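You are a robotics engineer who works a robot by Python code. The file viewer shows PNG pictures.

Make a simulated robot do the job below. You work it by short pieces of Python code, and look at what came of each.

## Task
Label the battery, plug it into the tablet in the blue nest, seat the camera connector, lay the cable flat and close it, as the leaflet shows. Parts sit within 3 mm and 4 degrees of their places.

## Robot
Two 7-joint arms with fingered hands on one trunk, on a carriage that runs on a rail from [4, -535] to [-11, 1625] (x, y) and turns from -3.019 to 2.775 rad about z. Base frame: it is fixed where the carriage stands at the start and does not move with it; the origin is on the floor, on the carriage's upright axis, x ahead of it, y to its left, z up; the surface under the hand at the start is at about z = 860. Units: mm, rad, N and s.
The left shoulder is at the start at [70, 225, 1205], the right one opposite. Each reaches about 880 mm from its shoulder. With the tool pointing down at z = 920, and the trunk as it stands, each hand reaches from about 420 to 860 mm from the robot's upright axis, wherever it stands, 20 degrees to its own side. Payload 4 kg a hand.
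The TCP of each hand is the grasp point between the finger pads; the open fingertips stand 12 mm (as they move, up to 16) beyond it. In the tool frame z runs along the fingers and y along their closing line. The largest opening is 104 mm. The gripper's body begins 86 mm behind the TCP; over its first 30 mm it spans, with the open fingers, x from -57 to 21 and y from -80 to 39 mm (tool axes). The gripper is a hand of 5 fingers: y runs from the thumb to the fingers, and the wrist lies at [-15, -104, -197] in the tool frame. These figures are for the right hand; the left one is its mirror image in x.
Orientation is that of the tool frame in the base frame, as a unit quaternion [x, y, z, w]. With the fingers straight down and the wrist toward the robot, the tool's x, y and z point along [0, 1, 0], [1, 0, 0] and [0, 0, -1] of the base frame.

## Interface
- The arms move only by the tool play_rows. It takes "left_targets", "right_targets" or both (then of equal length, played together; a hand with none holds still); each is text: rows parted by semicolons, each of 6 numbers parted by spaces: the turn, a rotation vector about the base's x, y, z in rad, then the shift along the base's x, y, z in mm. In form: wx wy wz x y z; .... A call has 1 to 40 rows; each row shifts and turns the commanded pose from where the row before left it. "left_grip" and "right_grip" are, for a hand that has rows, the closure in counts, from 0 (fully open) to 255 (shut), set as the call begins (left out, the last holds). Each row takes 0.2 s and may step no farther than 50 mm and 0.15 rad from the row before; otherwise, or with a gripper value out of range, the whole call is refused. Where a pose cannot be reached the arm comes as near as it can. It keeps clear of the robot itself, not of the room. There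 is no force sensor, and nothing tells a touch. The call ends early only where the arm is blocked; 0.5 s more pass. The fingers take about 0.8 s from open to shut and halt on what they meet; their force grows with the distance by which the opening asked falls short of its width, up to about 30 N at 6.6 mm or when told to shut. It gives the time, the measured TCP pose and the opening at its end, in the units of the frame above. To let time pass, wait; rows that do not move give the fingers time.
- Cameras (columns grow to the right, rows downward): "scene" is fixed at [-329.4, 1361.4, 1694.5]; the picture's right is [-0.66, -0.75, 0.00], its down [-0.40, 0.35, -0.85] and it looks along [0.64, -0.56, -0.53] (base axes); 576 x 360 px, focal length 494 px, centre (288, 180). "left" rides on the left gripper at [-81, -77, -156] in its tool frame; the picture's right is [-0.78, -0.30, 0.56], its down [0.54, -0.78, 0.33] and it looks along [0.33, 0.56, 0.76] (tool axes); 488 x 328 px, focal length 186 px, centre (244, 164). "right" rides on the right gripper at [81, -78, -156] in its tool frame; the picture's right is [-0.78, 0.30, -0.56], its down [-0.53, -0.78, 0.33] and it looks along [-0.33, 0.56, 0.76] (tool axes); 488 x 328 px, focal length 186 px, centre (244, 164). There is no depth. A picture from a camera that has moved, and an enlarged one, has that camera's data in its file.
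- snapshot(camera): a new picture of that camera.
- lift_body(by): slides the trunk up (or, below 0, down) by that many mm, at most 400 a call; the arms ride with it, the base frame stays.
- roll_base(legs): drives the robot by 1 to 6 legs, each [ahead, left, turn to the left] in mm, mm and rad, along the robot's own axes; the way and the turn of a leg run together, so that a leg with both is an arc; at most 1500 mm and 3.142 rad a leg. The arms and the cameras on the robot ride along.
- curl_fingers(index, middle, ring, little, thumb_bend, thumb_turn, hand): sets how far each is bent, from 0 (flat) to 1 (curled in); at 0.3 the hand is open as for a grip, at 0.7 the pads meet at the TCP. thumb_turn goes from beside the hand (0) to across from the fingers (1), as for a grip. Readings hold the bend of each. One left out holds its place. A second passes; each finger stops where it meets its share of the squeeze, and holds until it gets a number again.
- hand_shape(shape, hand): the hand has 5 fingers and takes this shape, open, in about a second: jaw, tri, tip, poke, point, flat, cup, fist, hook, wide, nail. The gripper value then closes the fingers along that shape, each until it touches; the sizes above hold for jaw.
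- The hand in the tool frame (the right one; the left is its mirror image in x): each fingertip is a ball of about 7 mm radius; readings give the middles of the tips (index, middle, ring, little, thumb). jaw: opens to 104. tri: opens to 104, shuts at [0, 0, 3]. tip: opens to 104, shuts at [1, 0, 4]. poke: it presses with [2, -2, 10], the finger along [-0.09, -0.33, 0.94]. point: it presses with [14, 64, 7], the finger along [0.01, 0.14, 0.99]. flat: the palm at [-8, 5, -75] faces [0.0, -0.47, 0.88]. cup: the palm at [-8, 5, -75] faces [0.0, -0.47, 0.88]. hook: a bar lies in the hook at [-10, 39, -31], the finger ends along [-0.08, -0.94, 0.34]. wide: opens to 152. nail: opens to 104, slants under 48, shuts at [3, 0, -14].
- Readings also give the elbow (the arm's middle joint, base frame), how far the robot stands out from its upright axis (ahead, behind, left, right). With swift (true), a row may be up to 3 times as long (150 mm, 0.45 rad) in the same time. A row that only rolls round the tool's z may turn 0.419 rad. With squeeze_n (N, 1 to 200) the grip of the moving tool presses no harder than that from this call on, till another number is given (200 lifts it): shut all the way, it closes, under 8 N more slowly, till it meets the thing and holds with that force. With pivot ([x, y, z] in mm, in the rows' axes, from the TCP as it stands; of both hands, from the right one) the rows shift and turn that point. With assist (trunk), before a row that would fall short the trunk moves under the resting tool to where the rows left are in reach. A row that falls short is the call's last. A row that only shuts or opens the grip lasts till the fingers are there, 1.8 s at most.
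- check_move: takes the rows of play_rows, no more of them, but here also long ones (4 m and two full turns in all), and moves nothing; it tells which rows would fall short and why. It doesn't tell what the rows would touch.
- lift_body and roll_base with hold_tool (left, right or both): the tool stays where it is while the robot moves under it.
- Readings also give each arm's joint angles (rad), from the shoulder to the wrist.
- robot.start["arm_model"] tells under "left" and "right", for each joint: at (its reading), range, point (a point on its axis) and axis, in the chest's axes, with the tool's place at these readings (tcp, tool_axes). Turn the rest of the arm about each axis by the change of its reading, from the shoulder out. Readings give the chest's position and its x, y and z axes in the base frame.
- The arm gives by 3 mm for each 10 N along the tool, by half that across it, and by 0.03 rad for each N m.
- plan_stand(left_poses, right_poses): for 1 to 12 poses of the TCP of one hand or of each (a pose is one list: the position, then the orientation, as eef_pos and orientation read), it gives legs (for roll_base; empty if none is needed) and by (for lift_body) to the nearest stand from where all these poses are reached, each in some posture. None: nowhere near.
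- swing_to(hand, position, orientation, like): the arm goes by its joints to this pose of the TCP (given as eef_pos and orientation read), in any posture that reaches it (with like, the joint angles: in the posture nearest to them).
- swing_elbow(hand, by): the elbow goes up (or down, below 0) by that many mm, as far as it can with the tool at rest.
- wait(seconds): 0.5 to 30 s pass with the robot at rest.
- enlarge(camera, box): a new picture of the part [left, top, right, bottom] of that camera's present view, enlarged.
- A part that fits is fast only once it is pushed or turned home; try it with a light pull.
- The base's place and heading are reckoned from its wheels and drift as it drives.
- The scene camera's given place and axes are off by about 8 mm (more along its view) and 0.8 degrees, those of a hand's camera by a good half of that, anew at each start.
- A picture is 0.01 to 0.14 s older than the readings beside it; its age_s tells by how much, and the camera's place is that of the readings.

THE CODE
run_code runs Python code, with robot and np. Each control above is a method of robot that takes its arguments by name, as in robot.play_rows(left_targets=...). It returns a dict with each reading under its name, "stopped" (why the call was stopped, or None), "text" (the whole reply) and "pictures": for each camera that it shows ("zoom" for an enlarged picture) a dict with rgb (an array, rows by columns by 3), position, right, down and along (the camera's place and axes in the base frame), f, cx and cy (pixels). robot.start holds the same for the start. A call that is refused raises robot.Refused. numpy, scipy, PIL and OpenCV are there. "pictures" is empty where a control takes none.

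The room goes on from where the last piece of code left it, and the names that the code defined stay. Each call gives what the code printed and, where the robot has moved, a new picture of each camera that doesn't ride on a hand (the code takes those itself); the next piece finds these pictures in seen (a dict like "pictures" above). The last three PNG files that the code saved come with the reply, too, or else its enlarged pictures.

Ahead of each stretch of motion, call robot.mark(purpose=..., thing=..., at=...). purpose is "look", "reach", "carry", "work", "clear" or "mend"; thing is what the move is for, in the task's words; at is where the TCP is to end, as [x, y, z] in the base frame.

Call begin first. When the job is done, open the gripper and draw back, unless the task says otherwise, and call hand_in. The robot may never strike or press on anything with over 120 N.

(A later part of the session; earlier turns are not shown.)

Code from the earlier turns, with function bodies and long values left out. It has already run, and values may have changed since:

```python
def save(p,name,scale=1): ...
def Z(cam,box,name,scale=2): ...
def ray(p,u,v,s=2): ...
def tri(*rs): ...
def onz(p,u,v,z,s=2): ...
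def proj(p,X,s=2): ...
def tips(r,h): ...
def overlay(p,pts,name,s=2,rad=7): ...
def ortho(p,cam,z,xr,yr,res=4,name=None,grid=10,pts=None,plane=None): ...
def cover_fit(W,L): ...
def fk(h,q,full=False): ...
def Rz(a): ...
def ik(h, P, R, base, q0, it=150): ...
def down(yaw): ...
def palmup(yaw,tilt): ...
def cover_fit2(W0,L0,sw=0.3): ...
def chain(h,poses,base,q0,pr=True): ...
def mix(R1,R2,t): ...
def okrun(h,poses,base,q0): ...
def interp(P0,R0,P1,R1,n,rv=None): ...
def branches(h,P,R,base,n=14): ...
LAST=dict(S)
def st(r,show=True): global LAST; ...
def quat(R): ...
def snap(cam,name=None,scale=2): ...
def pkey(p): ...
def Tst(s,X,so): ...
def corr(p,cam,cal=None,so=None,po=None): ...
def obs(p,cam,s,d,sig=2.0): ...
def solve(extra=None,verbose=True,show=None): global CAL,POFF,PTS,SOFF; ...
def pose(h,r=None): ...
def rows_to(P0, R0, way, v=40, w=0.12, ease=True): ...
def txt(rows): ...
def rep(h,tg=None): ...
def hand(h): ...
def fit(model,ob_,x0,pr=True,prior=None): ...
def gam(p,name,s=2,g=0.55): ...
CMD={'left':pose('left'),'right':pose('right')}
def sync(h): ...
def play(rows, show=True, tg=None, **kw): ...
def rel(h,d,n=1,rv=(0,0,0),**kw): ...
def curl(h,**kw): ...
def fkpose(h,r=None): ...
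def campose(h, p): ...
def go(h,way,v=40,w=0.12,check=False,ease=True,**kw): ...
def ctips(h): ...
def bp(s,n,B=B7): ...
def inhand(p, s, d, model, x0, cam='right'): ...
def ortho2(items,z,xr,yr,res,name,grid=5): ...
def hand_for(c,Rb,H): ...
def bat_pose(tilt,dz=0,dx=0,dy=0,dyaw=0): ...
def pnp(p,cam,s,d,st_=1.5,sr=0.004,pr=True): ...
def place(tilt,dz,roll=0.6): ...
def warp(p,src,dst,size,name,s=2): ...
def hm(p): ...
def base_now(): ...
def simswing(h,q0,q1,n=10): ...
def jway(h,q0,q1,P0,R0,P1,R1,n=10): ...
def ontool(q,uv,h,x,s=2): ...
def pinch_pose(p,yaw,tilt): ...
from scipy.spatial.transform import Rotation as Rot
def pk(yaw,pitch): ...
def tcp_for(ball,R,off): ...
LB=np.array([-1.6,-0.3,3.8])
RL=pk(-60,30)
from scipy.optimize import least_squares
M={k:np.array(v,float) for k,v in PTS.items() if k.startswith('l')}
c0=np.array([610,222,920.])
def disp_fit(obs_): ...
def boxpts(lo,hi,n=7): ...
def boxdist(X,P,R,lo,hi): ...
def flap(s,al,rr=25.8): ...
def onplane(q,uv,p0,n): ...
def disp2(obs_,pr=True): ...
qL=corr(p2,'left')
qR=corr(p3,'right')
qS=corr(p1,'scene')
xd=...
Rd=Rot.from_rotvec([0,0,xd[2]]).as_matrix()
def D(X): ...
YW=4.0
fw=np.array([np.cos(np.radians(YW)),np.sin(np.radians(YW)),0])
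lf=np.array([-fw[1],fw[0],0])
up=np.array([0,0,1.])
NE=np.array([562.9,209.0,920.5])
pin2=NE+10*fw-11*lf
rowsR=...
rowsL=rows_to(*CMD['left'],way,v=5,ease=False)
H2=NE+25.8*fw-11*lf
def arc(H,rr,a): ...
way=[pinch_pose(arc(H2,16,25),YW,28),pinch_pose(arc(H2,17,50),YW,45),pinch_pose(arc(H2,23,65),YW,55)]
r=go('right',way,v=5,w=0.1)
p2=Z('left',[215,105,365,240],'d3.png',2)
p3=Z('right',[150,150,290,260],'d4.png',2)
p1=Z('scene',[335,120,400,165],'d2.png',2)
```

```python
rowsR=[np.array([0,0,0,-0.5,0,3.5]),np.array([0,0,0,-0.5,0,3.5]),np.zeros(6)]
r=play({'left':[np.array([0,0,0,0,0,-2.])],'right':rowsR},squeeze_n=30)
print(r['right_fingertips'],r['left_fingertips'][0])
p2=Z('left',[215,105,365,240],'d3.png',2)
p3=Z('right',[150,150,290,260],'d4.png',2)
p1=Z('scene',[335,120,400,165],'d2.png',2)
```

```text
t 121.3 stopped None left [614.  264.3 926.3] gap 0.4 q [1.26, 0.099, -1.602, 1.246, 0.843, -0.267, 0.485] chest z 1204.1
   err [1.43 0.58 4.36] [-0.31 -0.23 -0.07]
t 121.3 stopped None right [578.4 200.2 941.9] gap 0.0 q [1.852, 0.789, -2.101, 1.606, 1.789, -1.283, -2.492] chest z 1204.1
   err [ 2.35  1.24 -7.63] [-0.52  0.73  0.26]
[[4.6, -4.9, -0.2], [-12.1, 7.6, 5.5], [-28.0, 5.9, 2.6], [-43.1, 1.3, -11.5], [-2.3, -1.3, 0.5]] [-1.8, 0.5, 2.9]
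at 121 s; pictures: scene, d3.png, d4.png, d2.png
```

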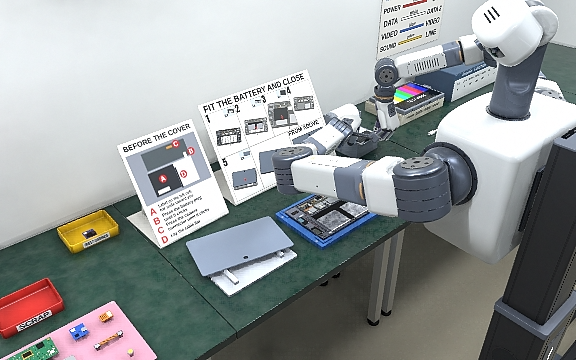

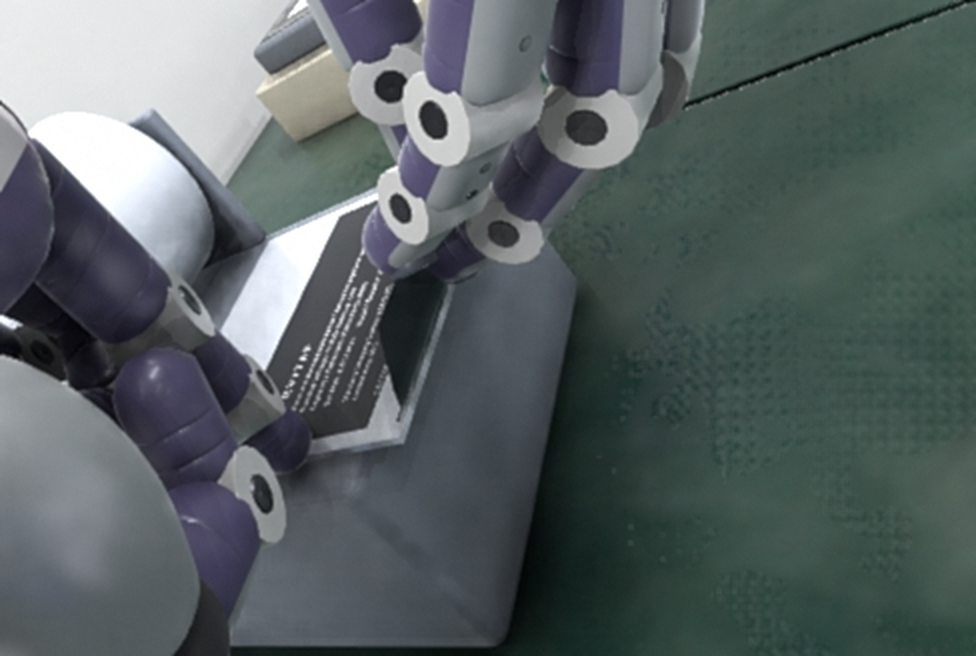

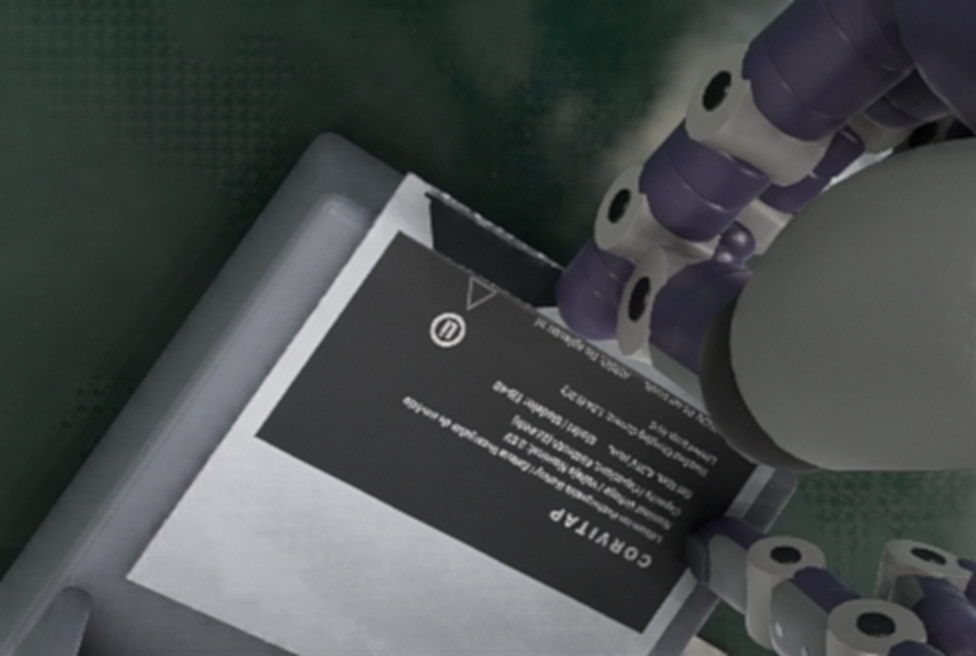

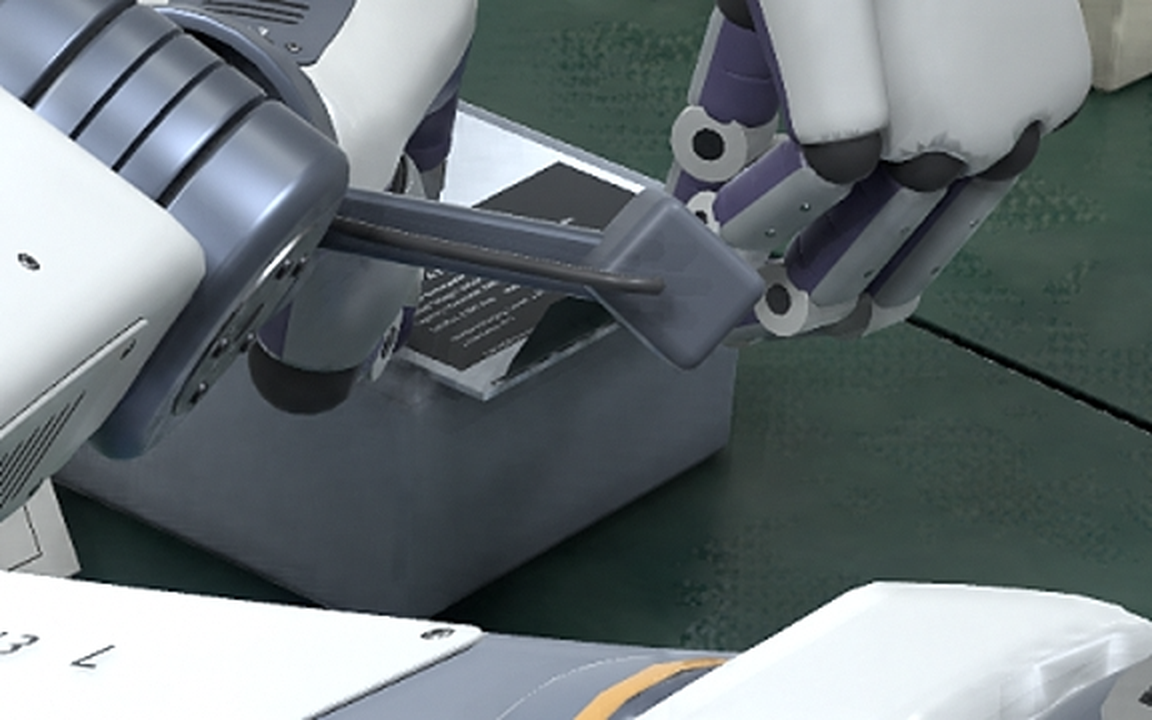

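```python
robot.mark(purpose='mend',thing='label (new pinch at its corner)',at=[545,237,930])
pin3=NE+11*fw+30*lf
rowsR=rows_to(*CMD['right'],[pinch_pose(arc(H2,20,60),YW,53),pinch_pose(np.array([556,212,948.]),YW,42),pinch_pose(np.array([545,232,950.]),YW,32)],v=12,w=0.12)
rowsR=[np.array([0,0,0,1,0,-6.]),np.zeros(6)]+rows_to(CMD['right'][0]+[1,0,-6],CMD['right'][1],[pinch_pose(np.array([556,212,948.]),YW,42),pinch_pose(np.array([545,232,950.]),YW,32)],v=14,w=0.13)
r=play({'left':[np.array([0,0,0,0,0,2.])],'right':rowsR},right_grip=190)
r=robot.hand_shape(shape='tri',hand='right'); st(r,False)
p2=Z('left',[215,105,365,240],'d3.png',2)
p3=Z('right',[110,150,290,290],'d4.png',2)
p1=Z('scene',[335,120,400,165],'d2.png',2)
print(tips(r,'left')[0])
```

```text
t 123.2 stopped None left [612.8 263.8 926.5] gap 0.4 q [1.257, 0.094, -1.606, 1.236, 0.841, -0.264, 0.483] chest z 1207.2
   err [0.23 0.08 2.56] [-0.18 -0.31 -0.04]
t 123.2 stopped None right [541.1 231.  950.5] gap 25.6 q [1.883, 0.953, -2.161, 2.077, 1.211, -1.025, -1.981] chest z 1207.2
   err [-0.99 -0.8   0.45] [-0.14  0.04  0.09]
[613.27 259.31 924.75]
at 125 s; pictures: scene, d3.png, d4.png, d2.png
```

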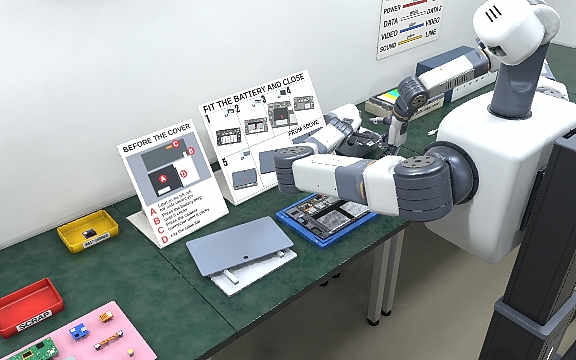

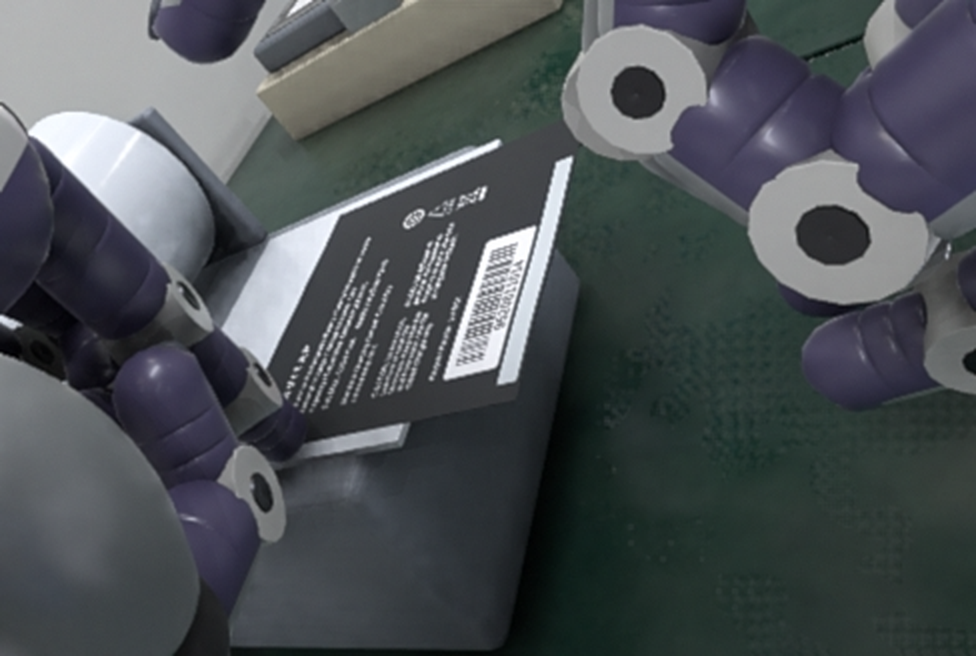

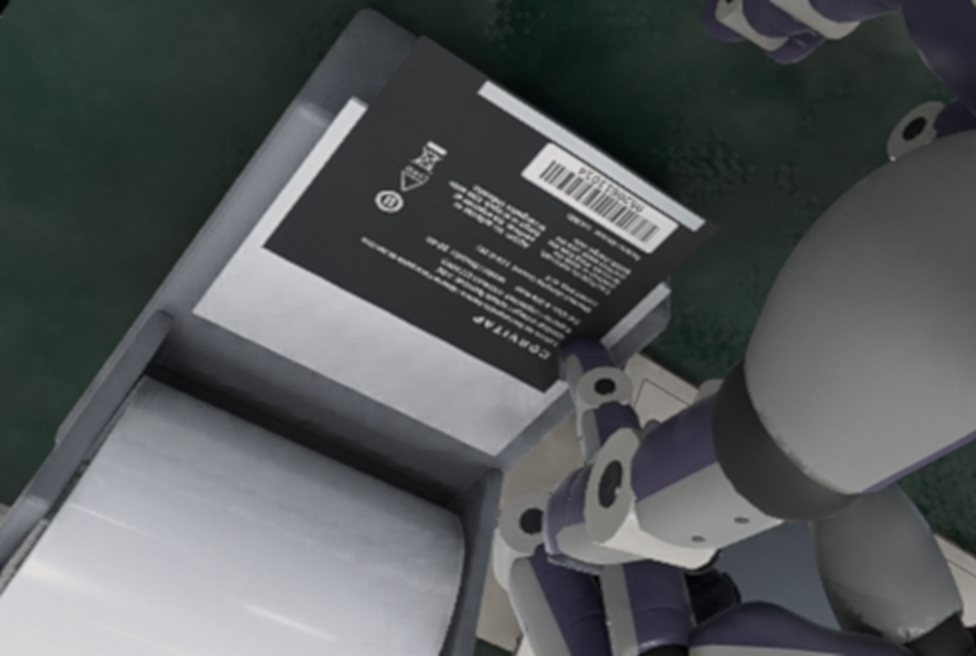

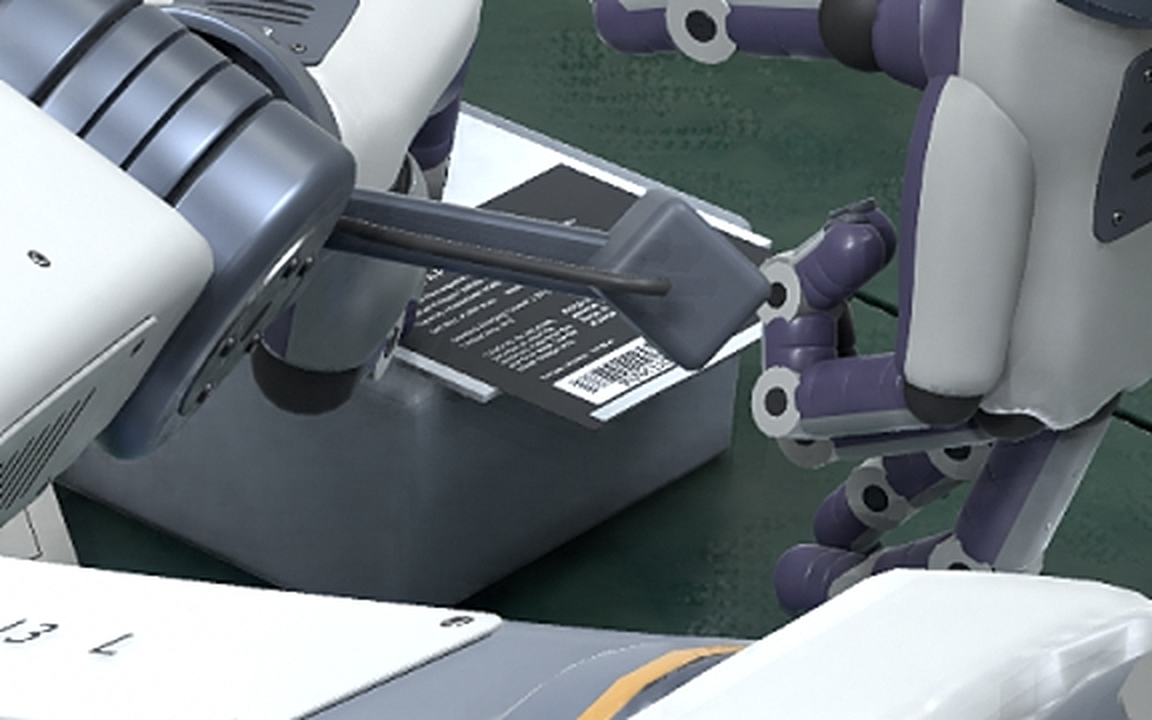

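```python
robot.mark(purpose='reach',thing='label',at=np.round(pinch_pose(pin3,YW,15)[0]).tolist())
rowsR=rows_to(*CMD['right'],[pinch_pose(pin3-26*fw+16*up,YW,26),pinch_pose(pin3-22*fw+1*up,YW,16),pinch_pose(pin3,YW,15)],v=11,w=0.1)
rowsR=[np.zeros(6)]*2+rowsR
way=[(tcp_for([612,261.5,929],RL,LB),RL),(tcp_for([610,264.5,929],RL,LB),RL),(tcp_for([610,264,923.5],RL,LB),RL),(tcp_for([610,264,920],RL,LB),RL)]
rowsL=rows_to(*CMD['left'],way,v=5,ease=False)
r=play({'left':rowsL,'right':rowsR},right_grip=195,squeeze_n=30)
r=play({'right':[np.zeros(6)]},right_grip=255,squeeze_n=30)
print(r['right_fingertips'])
print(tips(r,'left')[0], tips(r,'right')[[0,1,4]])
p2=Z('left',[215,105,365,240],'d3.png',2)
p3=Z('right',[110,150,290,290],'d4.png',2)
```

```text
t 127.4 stopped None left [609.9 268.3 928.2] gap 0.4 q [1.244, 0.11, -1.592, 1.258, 0.824, -0.274, 0.485] chest z 1207.1
   err [-0.67  2.08  4.76] [-0.26 -0.44 -0.01]
t 127.4 stopped None right [569.1 239.7 919.8] gap 23.3 q [1.691, 0.942, -2.178, 2.089, 0.611, -0.918, -1.614] chest z 1207.1
   err [0.12 0.2  0.1 ] [ 0.11  0.13 -0.03]
t 128.7 stopped None right [570.2 240.7 920.2] gap 0.2 q [1.693, 0.942, -2.178, 2.089, 0.611, -0.918, -1.614] chest z 1207.2
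   err [1.22 1.2  0.5 ] [ 0.05  0.06 -0.08]
[[8.5, 3.3, 2.0], [-8.1, 3.9, 2.8], [-24.4, -7.2, -57.3], [-35.2, -8.0, -63.9], [0.0, -6.3, 2.1]]
[609.52 265.1  925.53] [[571.85 232.3  916.49]
 [571.33 248.9  915.71]
 [573.86 240.95 925.74]]
at 129 s; pictures: scene, d3.png, d4.png
```

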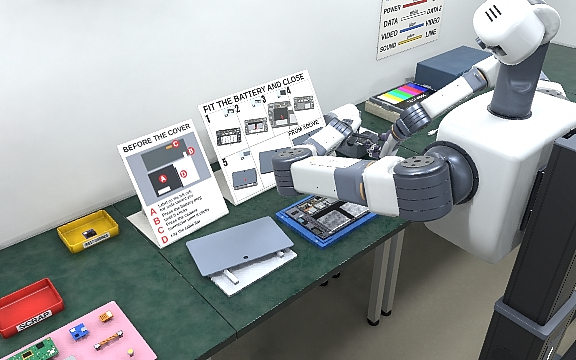

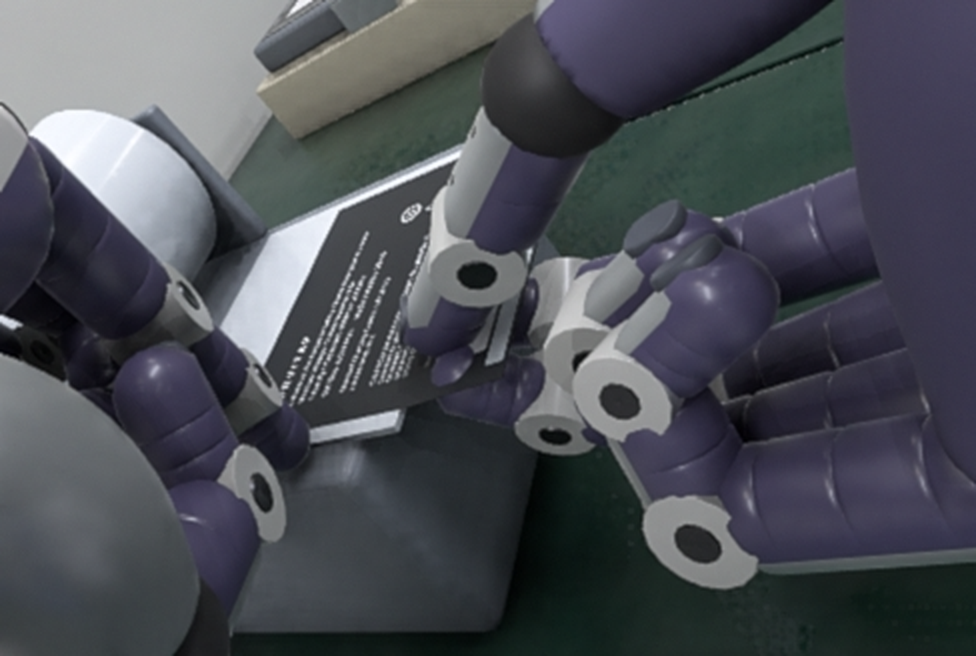

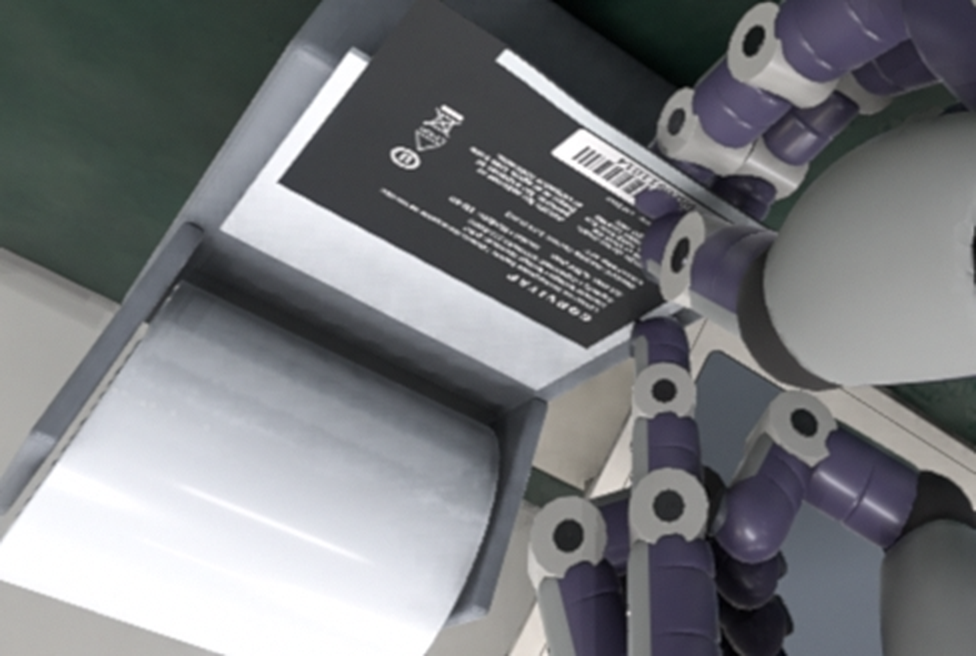

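```python
robot.mark(purpose='work',thing='label (peel off its liner)',at=[562,239,933])
H3=NE+25.8*fw+30*lf
way=[pinch_pose(arc(H3,15,18),YW,20),pinch_pose(arc(H3,19,28),YW,24),pinch_pose(arc(H3,27,30),YW,26)]
rowsR=rows_to(*CMD['right'],way,v=4,w=0.08)+[np.zeros(6)]
r=play({'left':[np.zeros(6),np.array([0,0,0,0,0,-1.5])],'right':rowsR})
print(r['right_fingertips'],r['left_fingertips'][0])
print(tips(r,'left')[0], tips(r,'right')[[0,1,4]])
p2=Z('left',[215,105,365,240],'d3.png',2)
p3=Z('right',[110,150,290,290],'d4.png',2)
p1=Z('scene',[335,120,400,165],'d2.png',2)
```

```text
t 130.3 stopped None left [613.4 267.2 926.7] gap 0.4 q [1.258, 0.112, -1.59, 1.271, 0.834, -0.279, 0.489] chest z 1200.1
   err [2.83 0.98 4.76] [-0.69 -0.1  -0.15]
t 130.3 stopped None right [568.2 240.8 928.3] gap 0.2 q [1.801, 0.922, -2.15, 2.042, 1.023, -0.958, -1.874] chest z 1200.1
   err [ 7.88  1.91 -5.45] [-0.04  0.19  0.18]
[[9.0, 4.9, 3.4], [-8.9, 5.0, 5.1], [-25.2, -5.2, -64.8], [-36.1, -5.6, -70.2], [0.0, -4.0, 2.1]] [-1.5, 2.0, 3.4]
[613.81 263.45 924.8 ] [[569.74 231.89 922.41]
 [569.91 249.85 921.56]
 [571.84 241.07 930.96]]
at 130 s; pictures: scene, d3.png, d4.png, d2.png
```

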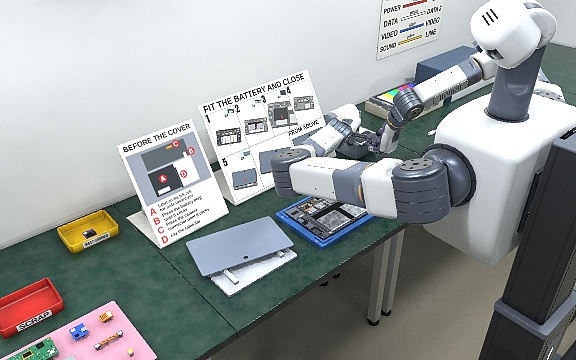

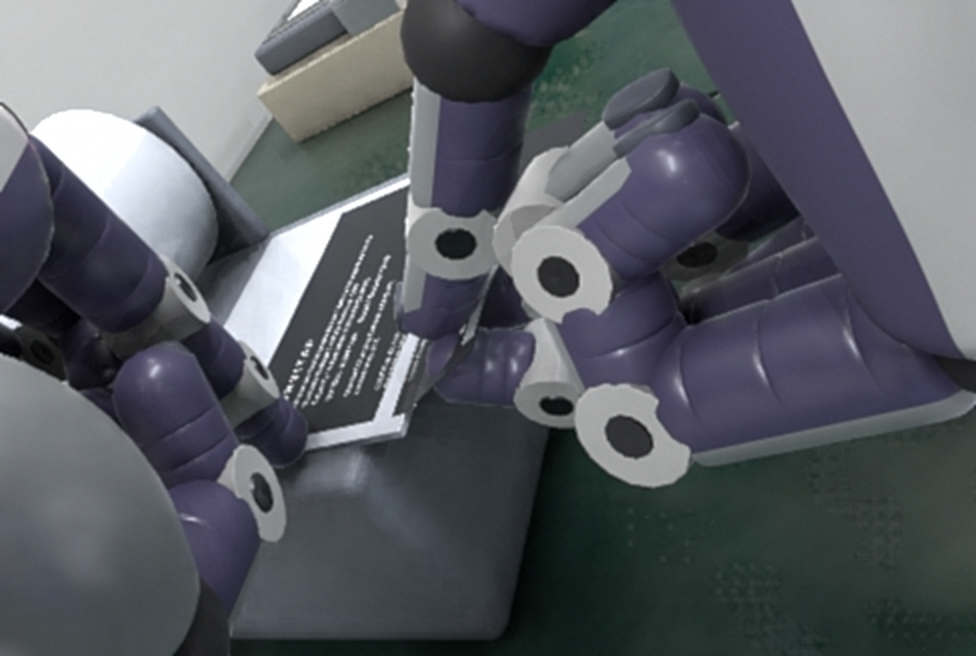

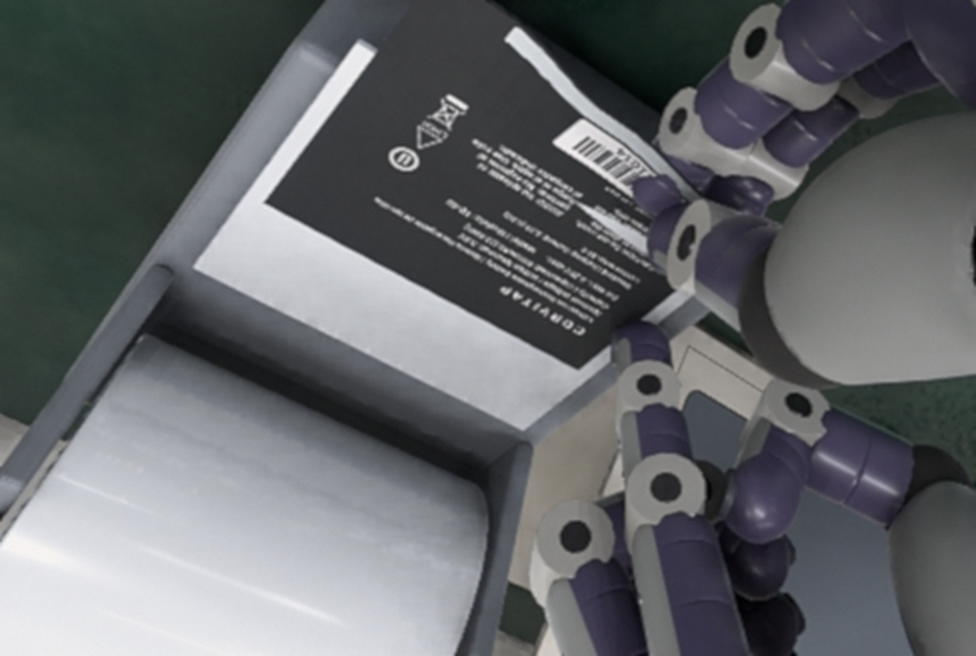

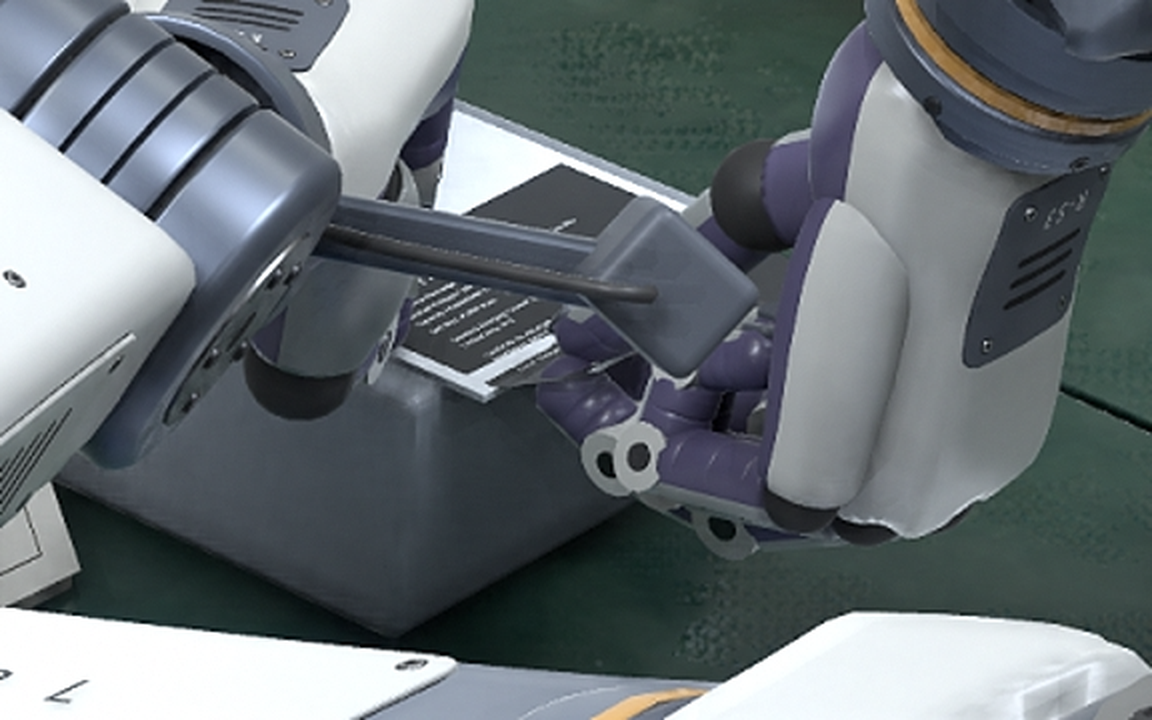

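```python
way=[pinch_pose(arc(H3,28,48),YW,34),pinch_pose(arc(H3,31,68),YW,42)]
rowsR=rows_to(*CMD['right'],way,v=6,w=0.09)+[np.zeros(6)]
r=play({'left':[np.zeros(6),np.array([0,0,0,0,0,-2.])],'right':rowsR})
print(r['right_fingertips'],r['left_fingertips'][0])
print(tips(r,'left')[0], tips(r,'right')[[0,1,4]])
p2=Z('left',[215,105,365,240],'d3.png',2)
p3=Z('right',[110,150,290,290],'d4.png',2)
p1=Z('scene',[335,120,400,165],'d2.png',2)
```

```text
t 132.0 stopped None left [608.6 263.4 928.8] gap 0.4 q [1.257, 0.11, -1.588, 1.267, 0.834, -0.274, 0.487] chest z 1200.9
   err [-1.97 -2.82  8.86] [-0.86 -0.32 -0.35]
t 132.0 stopped None right [571.5 239.1 939.3] gap 0.2 q [1.854, 0.824, -2.096, 1.834, 1.532, -1.11, -2.211] chest z 1200.9
   err [ -0.61  -0.62 -10.5 ] [ 0.07  1.04 -0.05]
[[9.0, 7.5, 4.7], [-8.1, 7.4, 6.0], [-25.2, -5.2, -64.8], [-36.1, -5.6, -70.2], [-0.3, -3.3, 0.7]] [-2.6, 1.1, 2.8]
[607.51 260.04 926.97] [[570.44 230.03 930.59]
 [570.28 247.16 929.82]
 [574.24 239.58 941.24]]
at 132 s; pictures: scene, d3.png, d4.png, d2.png
```

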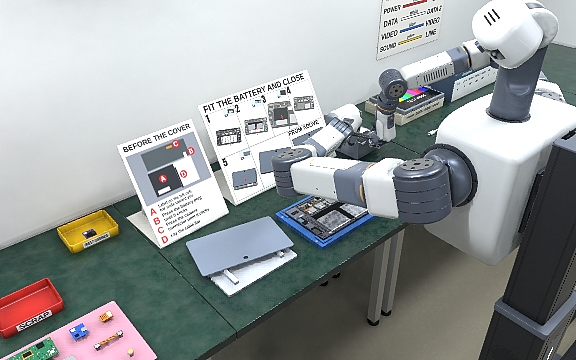

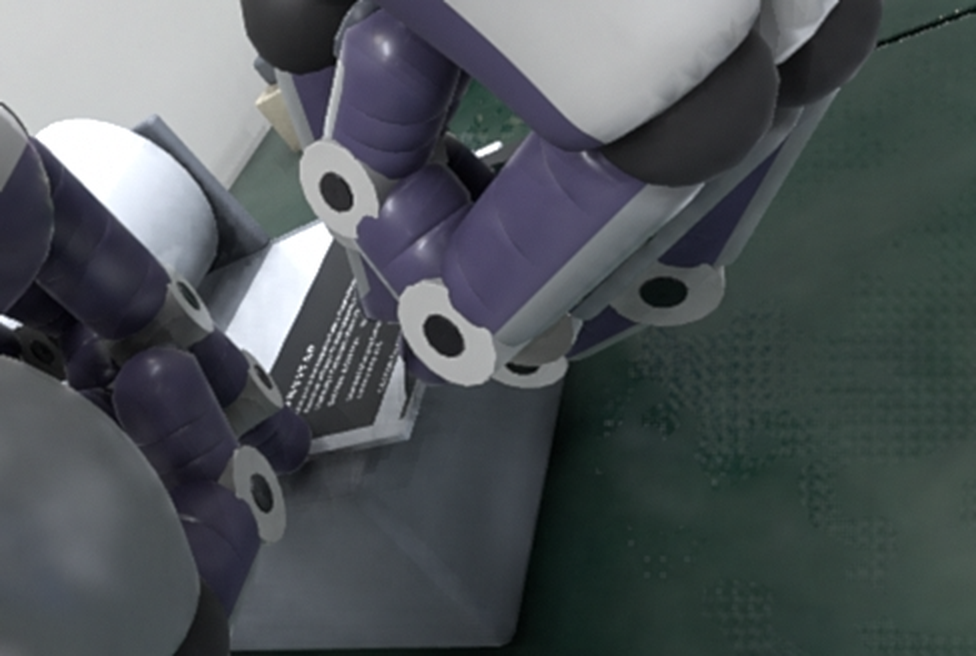

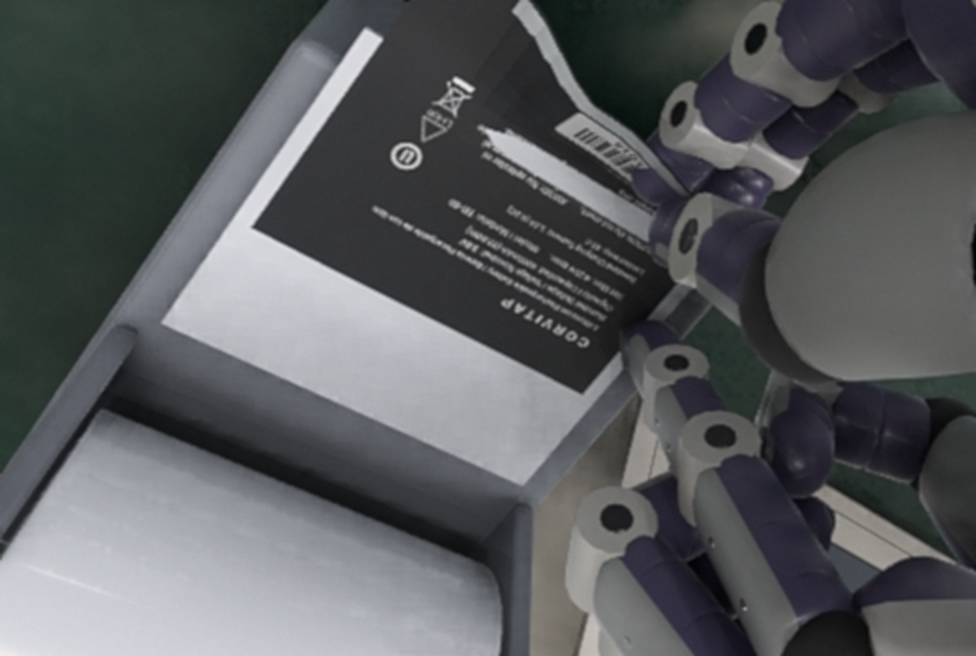

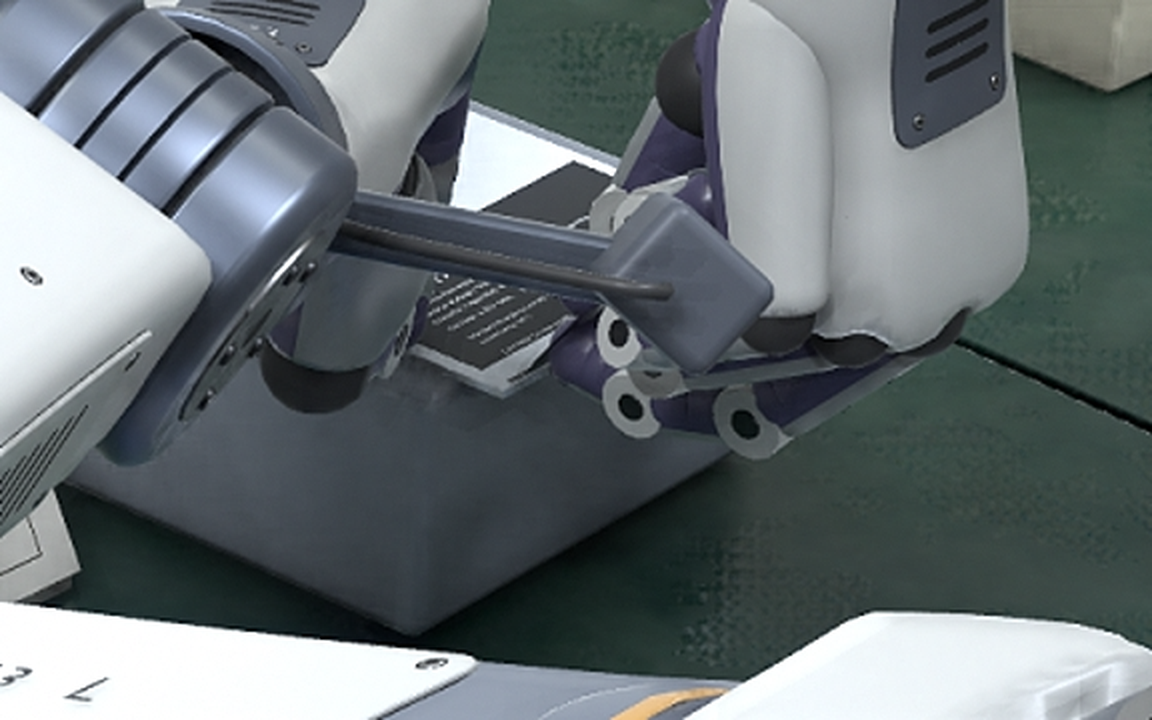

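```python
H3b=H3+np.array([-2.5,-1.7,0])
robot.mark(purpose='work',thing='label (crack it off its liner)',at=[564,238,912])
way=[pinch_pose(arc(H3b,21,45),YW,32),pinch_pose(arc(H3b,18,12),YW,16),pinch_pose(arc(H3b,18,-22),YW,5)]
rowsR=rows_to(*CMD['right'],way,v=6,w=0.1)
r=play({'left':[np.array([0,0,0,0,0,2.]),np.array([0,0,0,-1,-1,2.])],'right':rowsR})
print(r['right_fingertips'],r['left_fingertips'][0])
print(tips(r,'left')[0], tips(r,'right')[[0,1,4]])
p2=Z('left',[215,105,365,240],'d3.png',2)
p3=Z('right',[110,150,290,290],'d4.png',2)
p1=Z('scene',[335,120,400,165],'d2.png',2)
```

```text
t 134.4 stopped None left [609.7 266.2 927.4] gap 0.4 q [1.253, 0.108, -1.59, 1.264, 0.829, -0.283, 0.487] chest z 1201.7
   err [0.13 0.98 3.46] [-0.28 -0.34 -0.04]
t 134.4 stopped None right [565.4 237.2 917.4] gap 0.2 q [1.546, 0.995, -2.128, 2.138, 0.236, -0.969, -1.436] chest z 1201.7
   err [ 0.62 -0.48  4.92] [ 0.24 -0.69 -0.28]
[[8.7, 6.2, 4.1], [-7.6, 4.9, 4.9], [-25.2, -5.2, -64.8], [-36.1, -5.6, -70.2], [0.2, -2.6, 0.9]] [-1.6, -0.1, 3.2]
[609.09 264.08 924.59] [[569.58 228.78 910.88]
 [569.42 245.1  912.17]
 [566.5  237.06 919.92]]
at 134 s; pictures: scene, d3.png, d4.png, d2.png
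```

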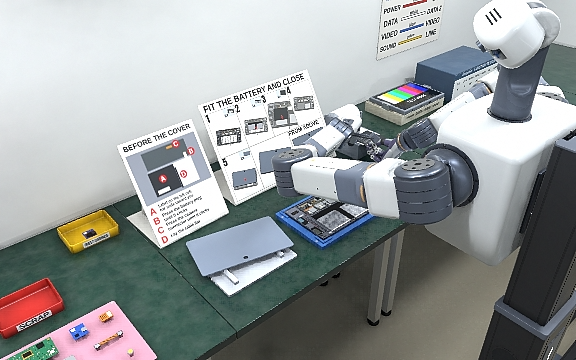

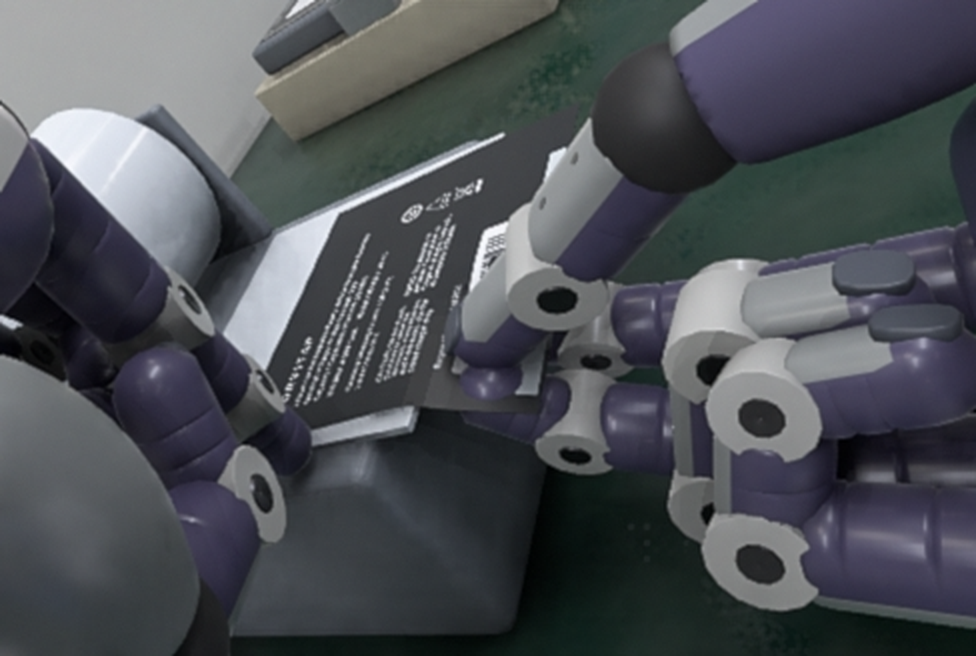

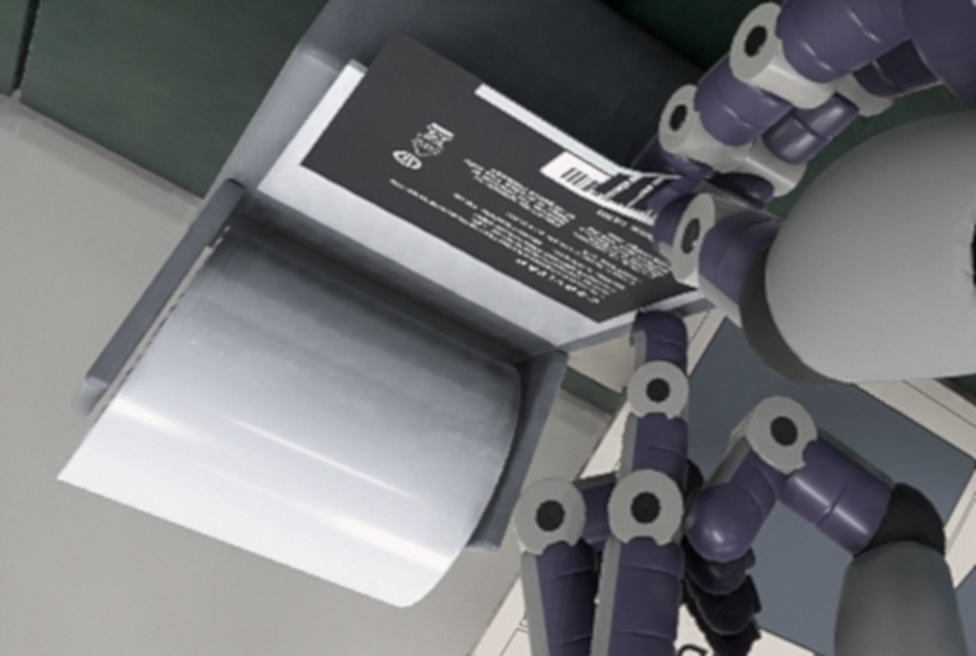

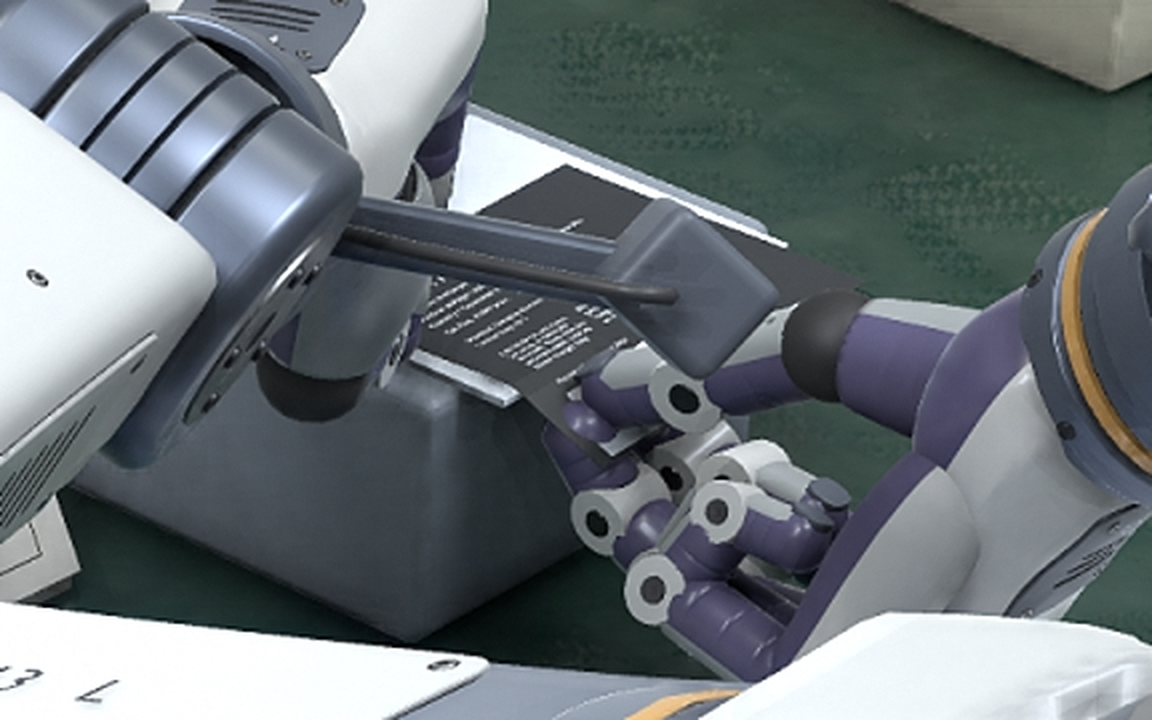

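```python
r=play({'right':[np.array([0,0,0,1,0,-3.5]),np.array([0,0,0,1.5,0,-3.5]),np.zeros(6)]})
print(r['right_fingertips'],r['left_fingertips'][0])
print(tips(r,'left')[0], tips(r,'right')[[0,1,4]])
p2=Z('left',[245,160,335,230],'d3.png',2)
p3=Z('right',[150,150,290,260],'d4.png',2)
p1=Z('scene',[345,130,385,160],'d2.png',2)
```

```text
t 135.4 stopped None right [565.9 237.2 914.3] gap 0.2 q [1.529, 0.99, -2.124, 2.128, 0.209, -0.967, -1.426] chest z 1202.0
   err [-1.38 -0.48  8.82] [ 0.33 -1.43 -0.23]
[[8.7, 5.1, 4.3], [-7.7, 4.3, 4.8], [-24.7, -4.8, -65.1], [-36.1, -5.6, -70.2], [-0.8, -4.4, 0.9]] [-1.9, 1.1, 2.6]
[606.8  264.39 926.  ] [[570.44 228.8  908.91]
 [569.91 245.2  909.74]
 [567.02 238.06 918.64]]
at 135 s; pictures: scene, d3.png, d4.png, d2.png
```

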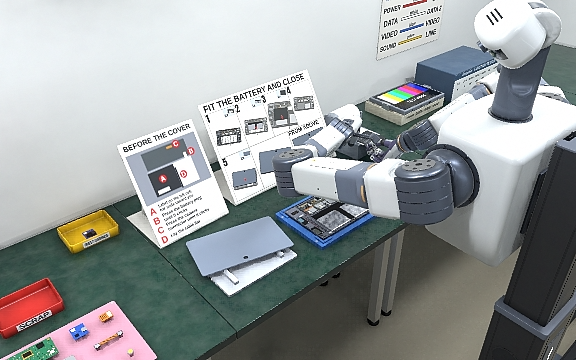

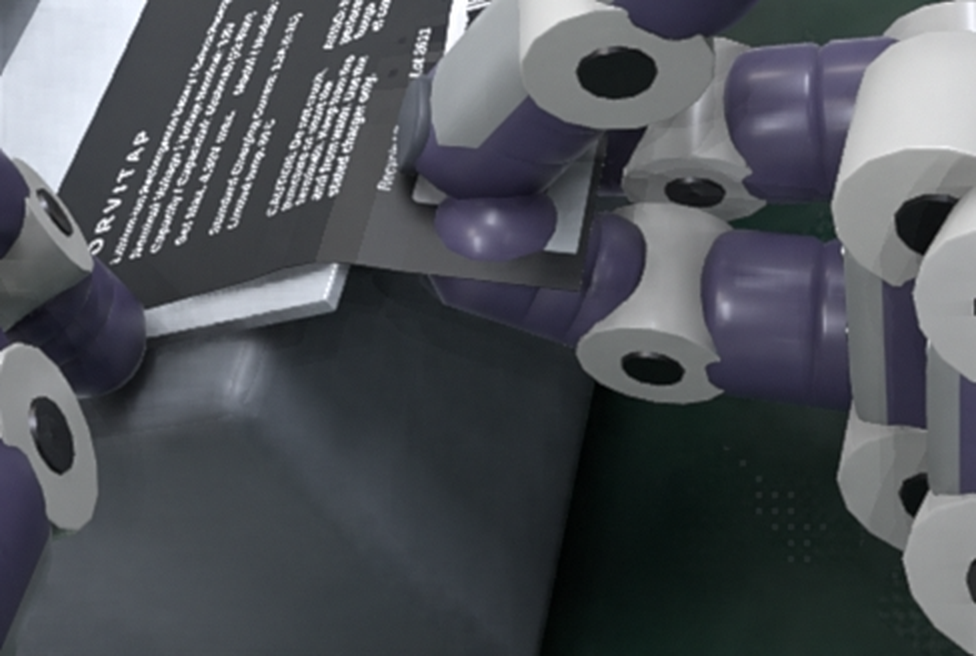

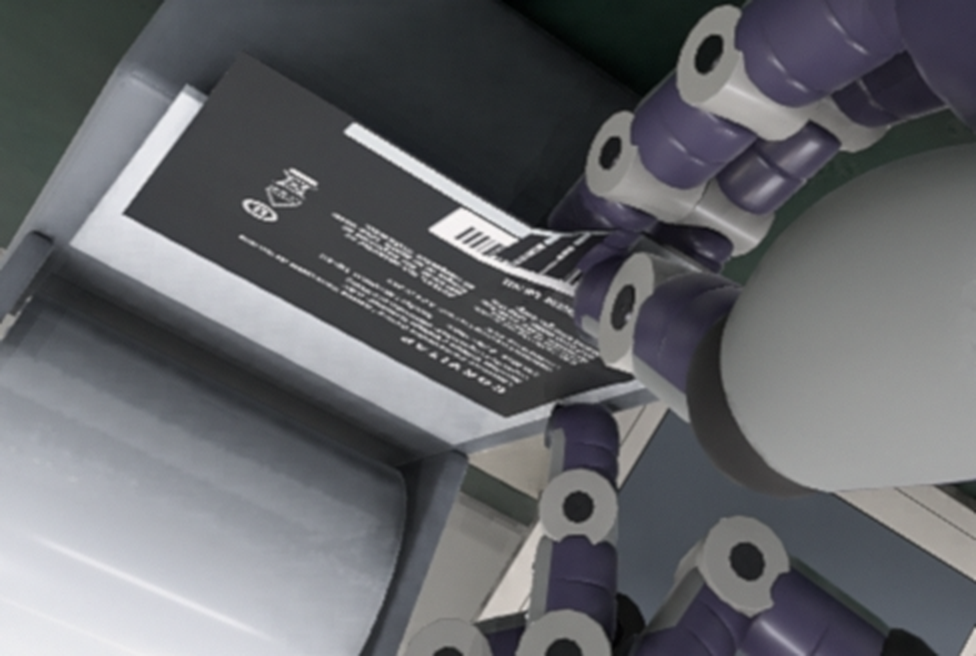

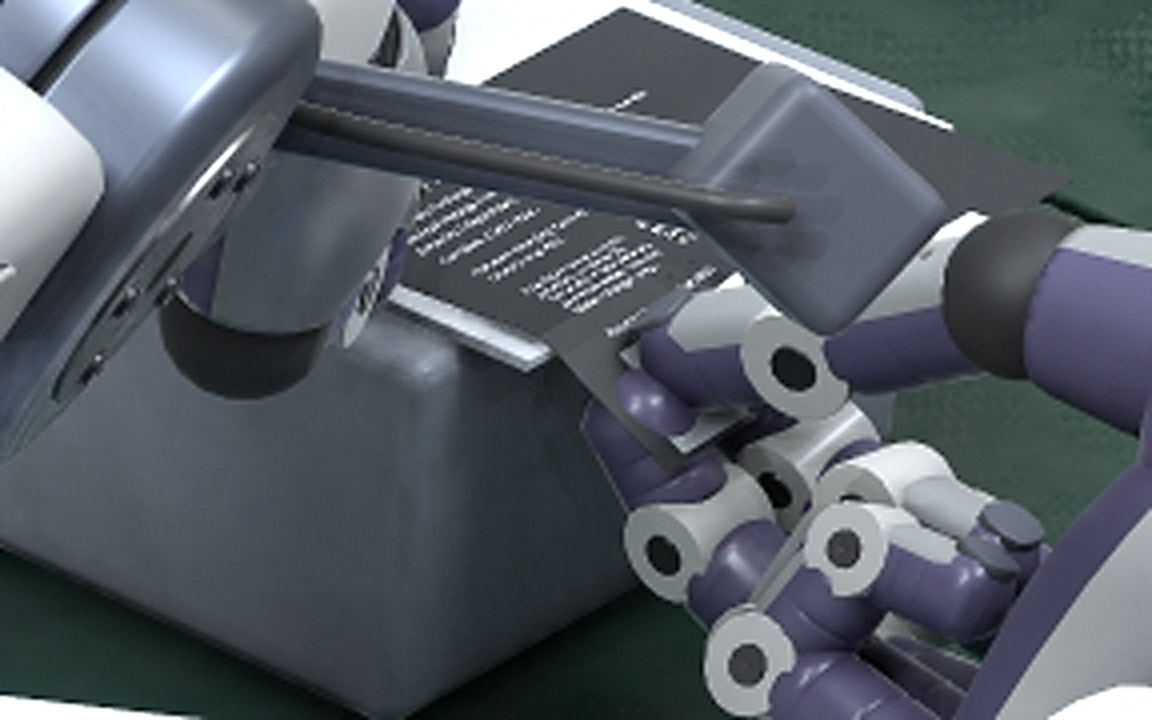

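```python
H3b=H3b+np.array([-0.5,0.5,0])
base_=arc(H3b,18.5,8)
way=[pinch_pose(arc(H3b,17.5,-10),YW,7),pinch_pose(base_,YW,14)]
rowsR=rows_to(*CMD['right'],way,v=7,w=0.1)
rowsR+=[np.array([0,0,0,0,4.,0])]*2+[np.zeros(6)]+[np.array([0,0,0,0,-4.,0])]*4+[np.zeros(6)]+[np.array([0,0,0,0,4.,0])]*2
r=play({'right':rowsR})
print(r['right_fingertips'],r['left_fingertips'][0])
print(tips(r,'left')[0], tips(r,'right')[[0,1,4]])
p2=Z('left',[215,105,365,240],'d3.png',2)
p3=Z('right',[110,150,290,290],'d4.png',2)
p1=Z('scene',[335,120,400,165],'d2.png',2)
```

```text
t 138.7 stopped None right [562.6 233.  921.4] gap 0.2 q [1.7, 0.977, -2.173, 2.129, 0.585, -0.942, -1.609] chest z 1199.8
   err [ 0.11 -5.05 -0.82] [-0.01  0.02 -0.3 ]
[[9.5, 6.7, 3.8], [-7.9, 5.3, 4.5], [-24.7, -4.8, -65.1], [-36.1, -5.6, -70.2], [1.1, -1.4, 0.3]] [-2.6, 2.0, 3.5]
[609.41 260.68 925.37] [[565.27 223.65 913.98]
 [565.17 241.08 915.17]
 [563.3  231.94 922.69]]
at 139 s; pictures: scene, d3.png, d4.png, d2.png
```

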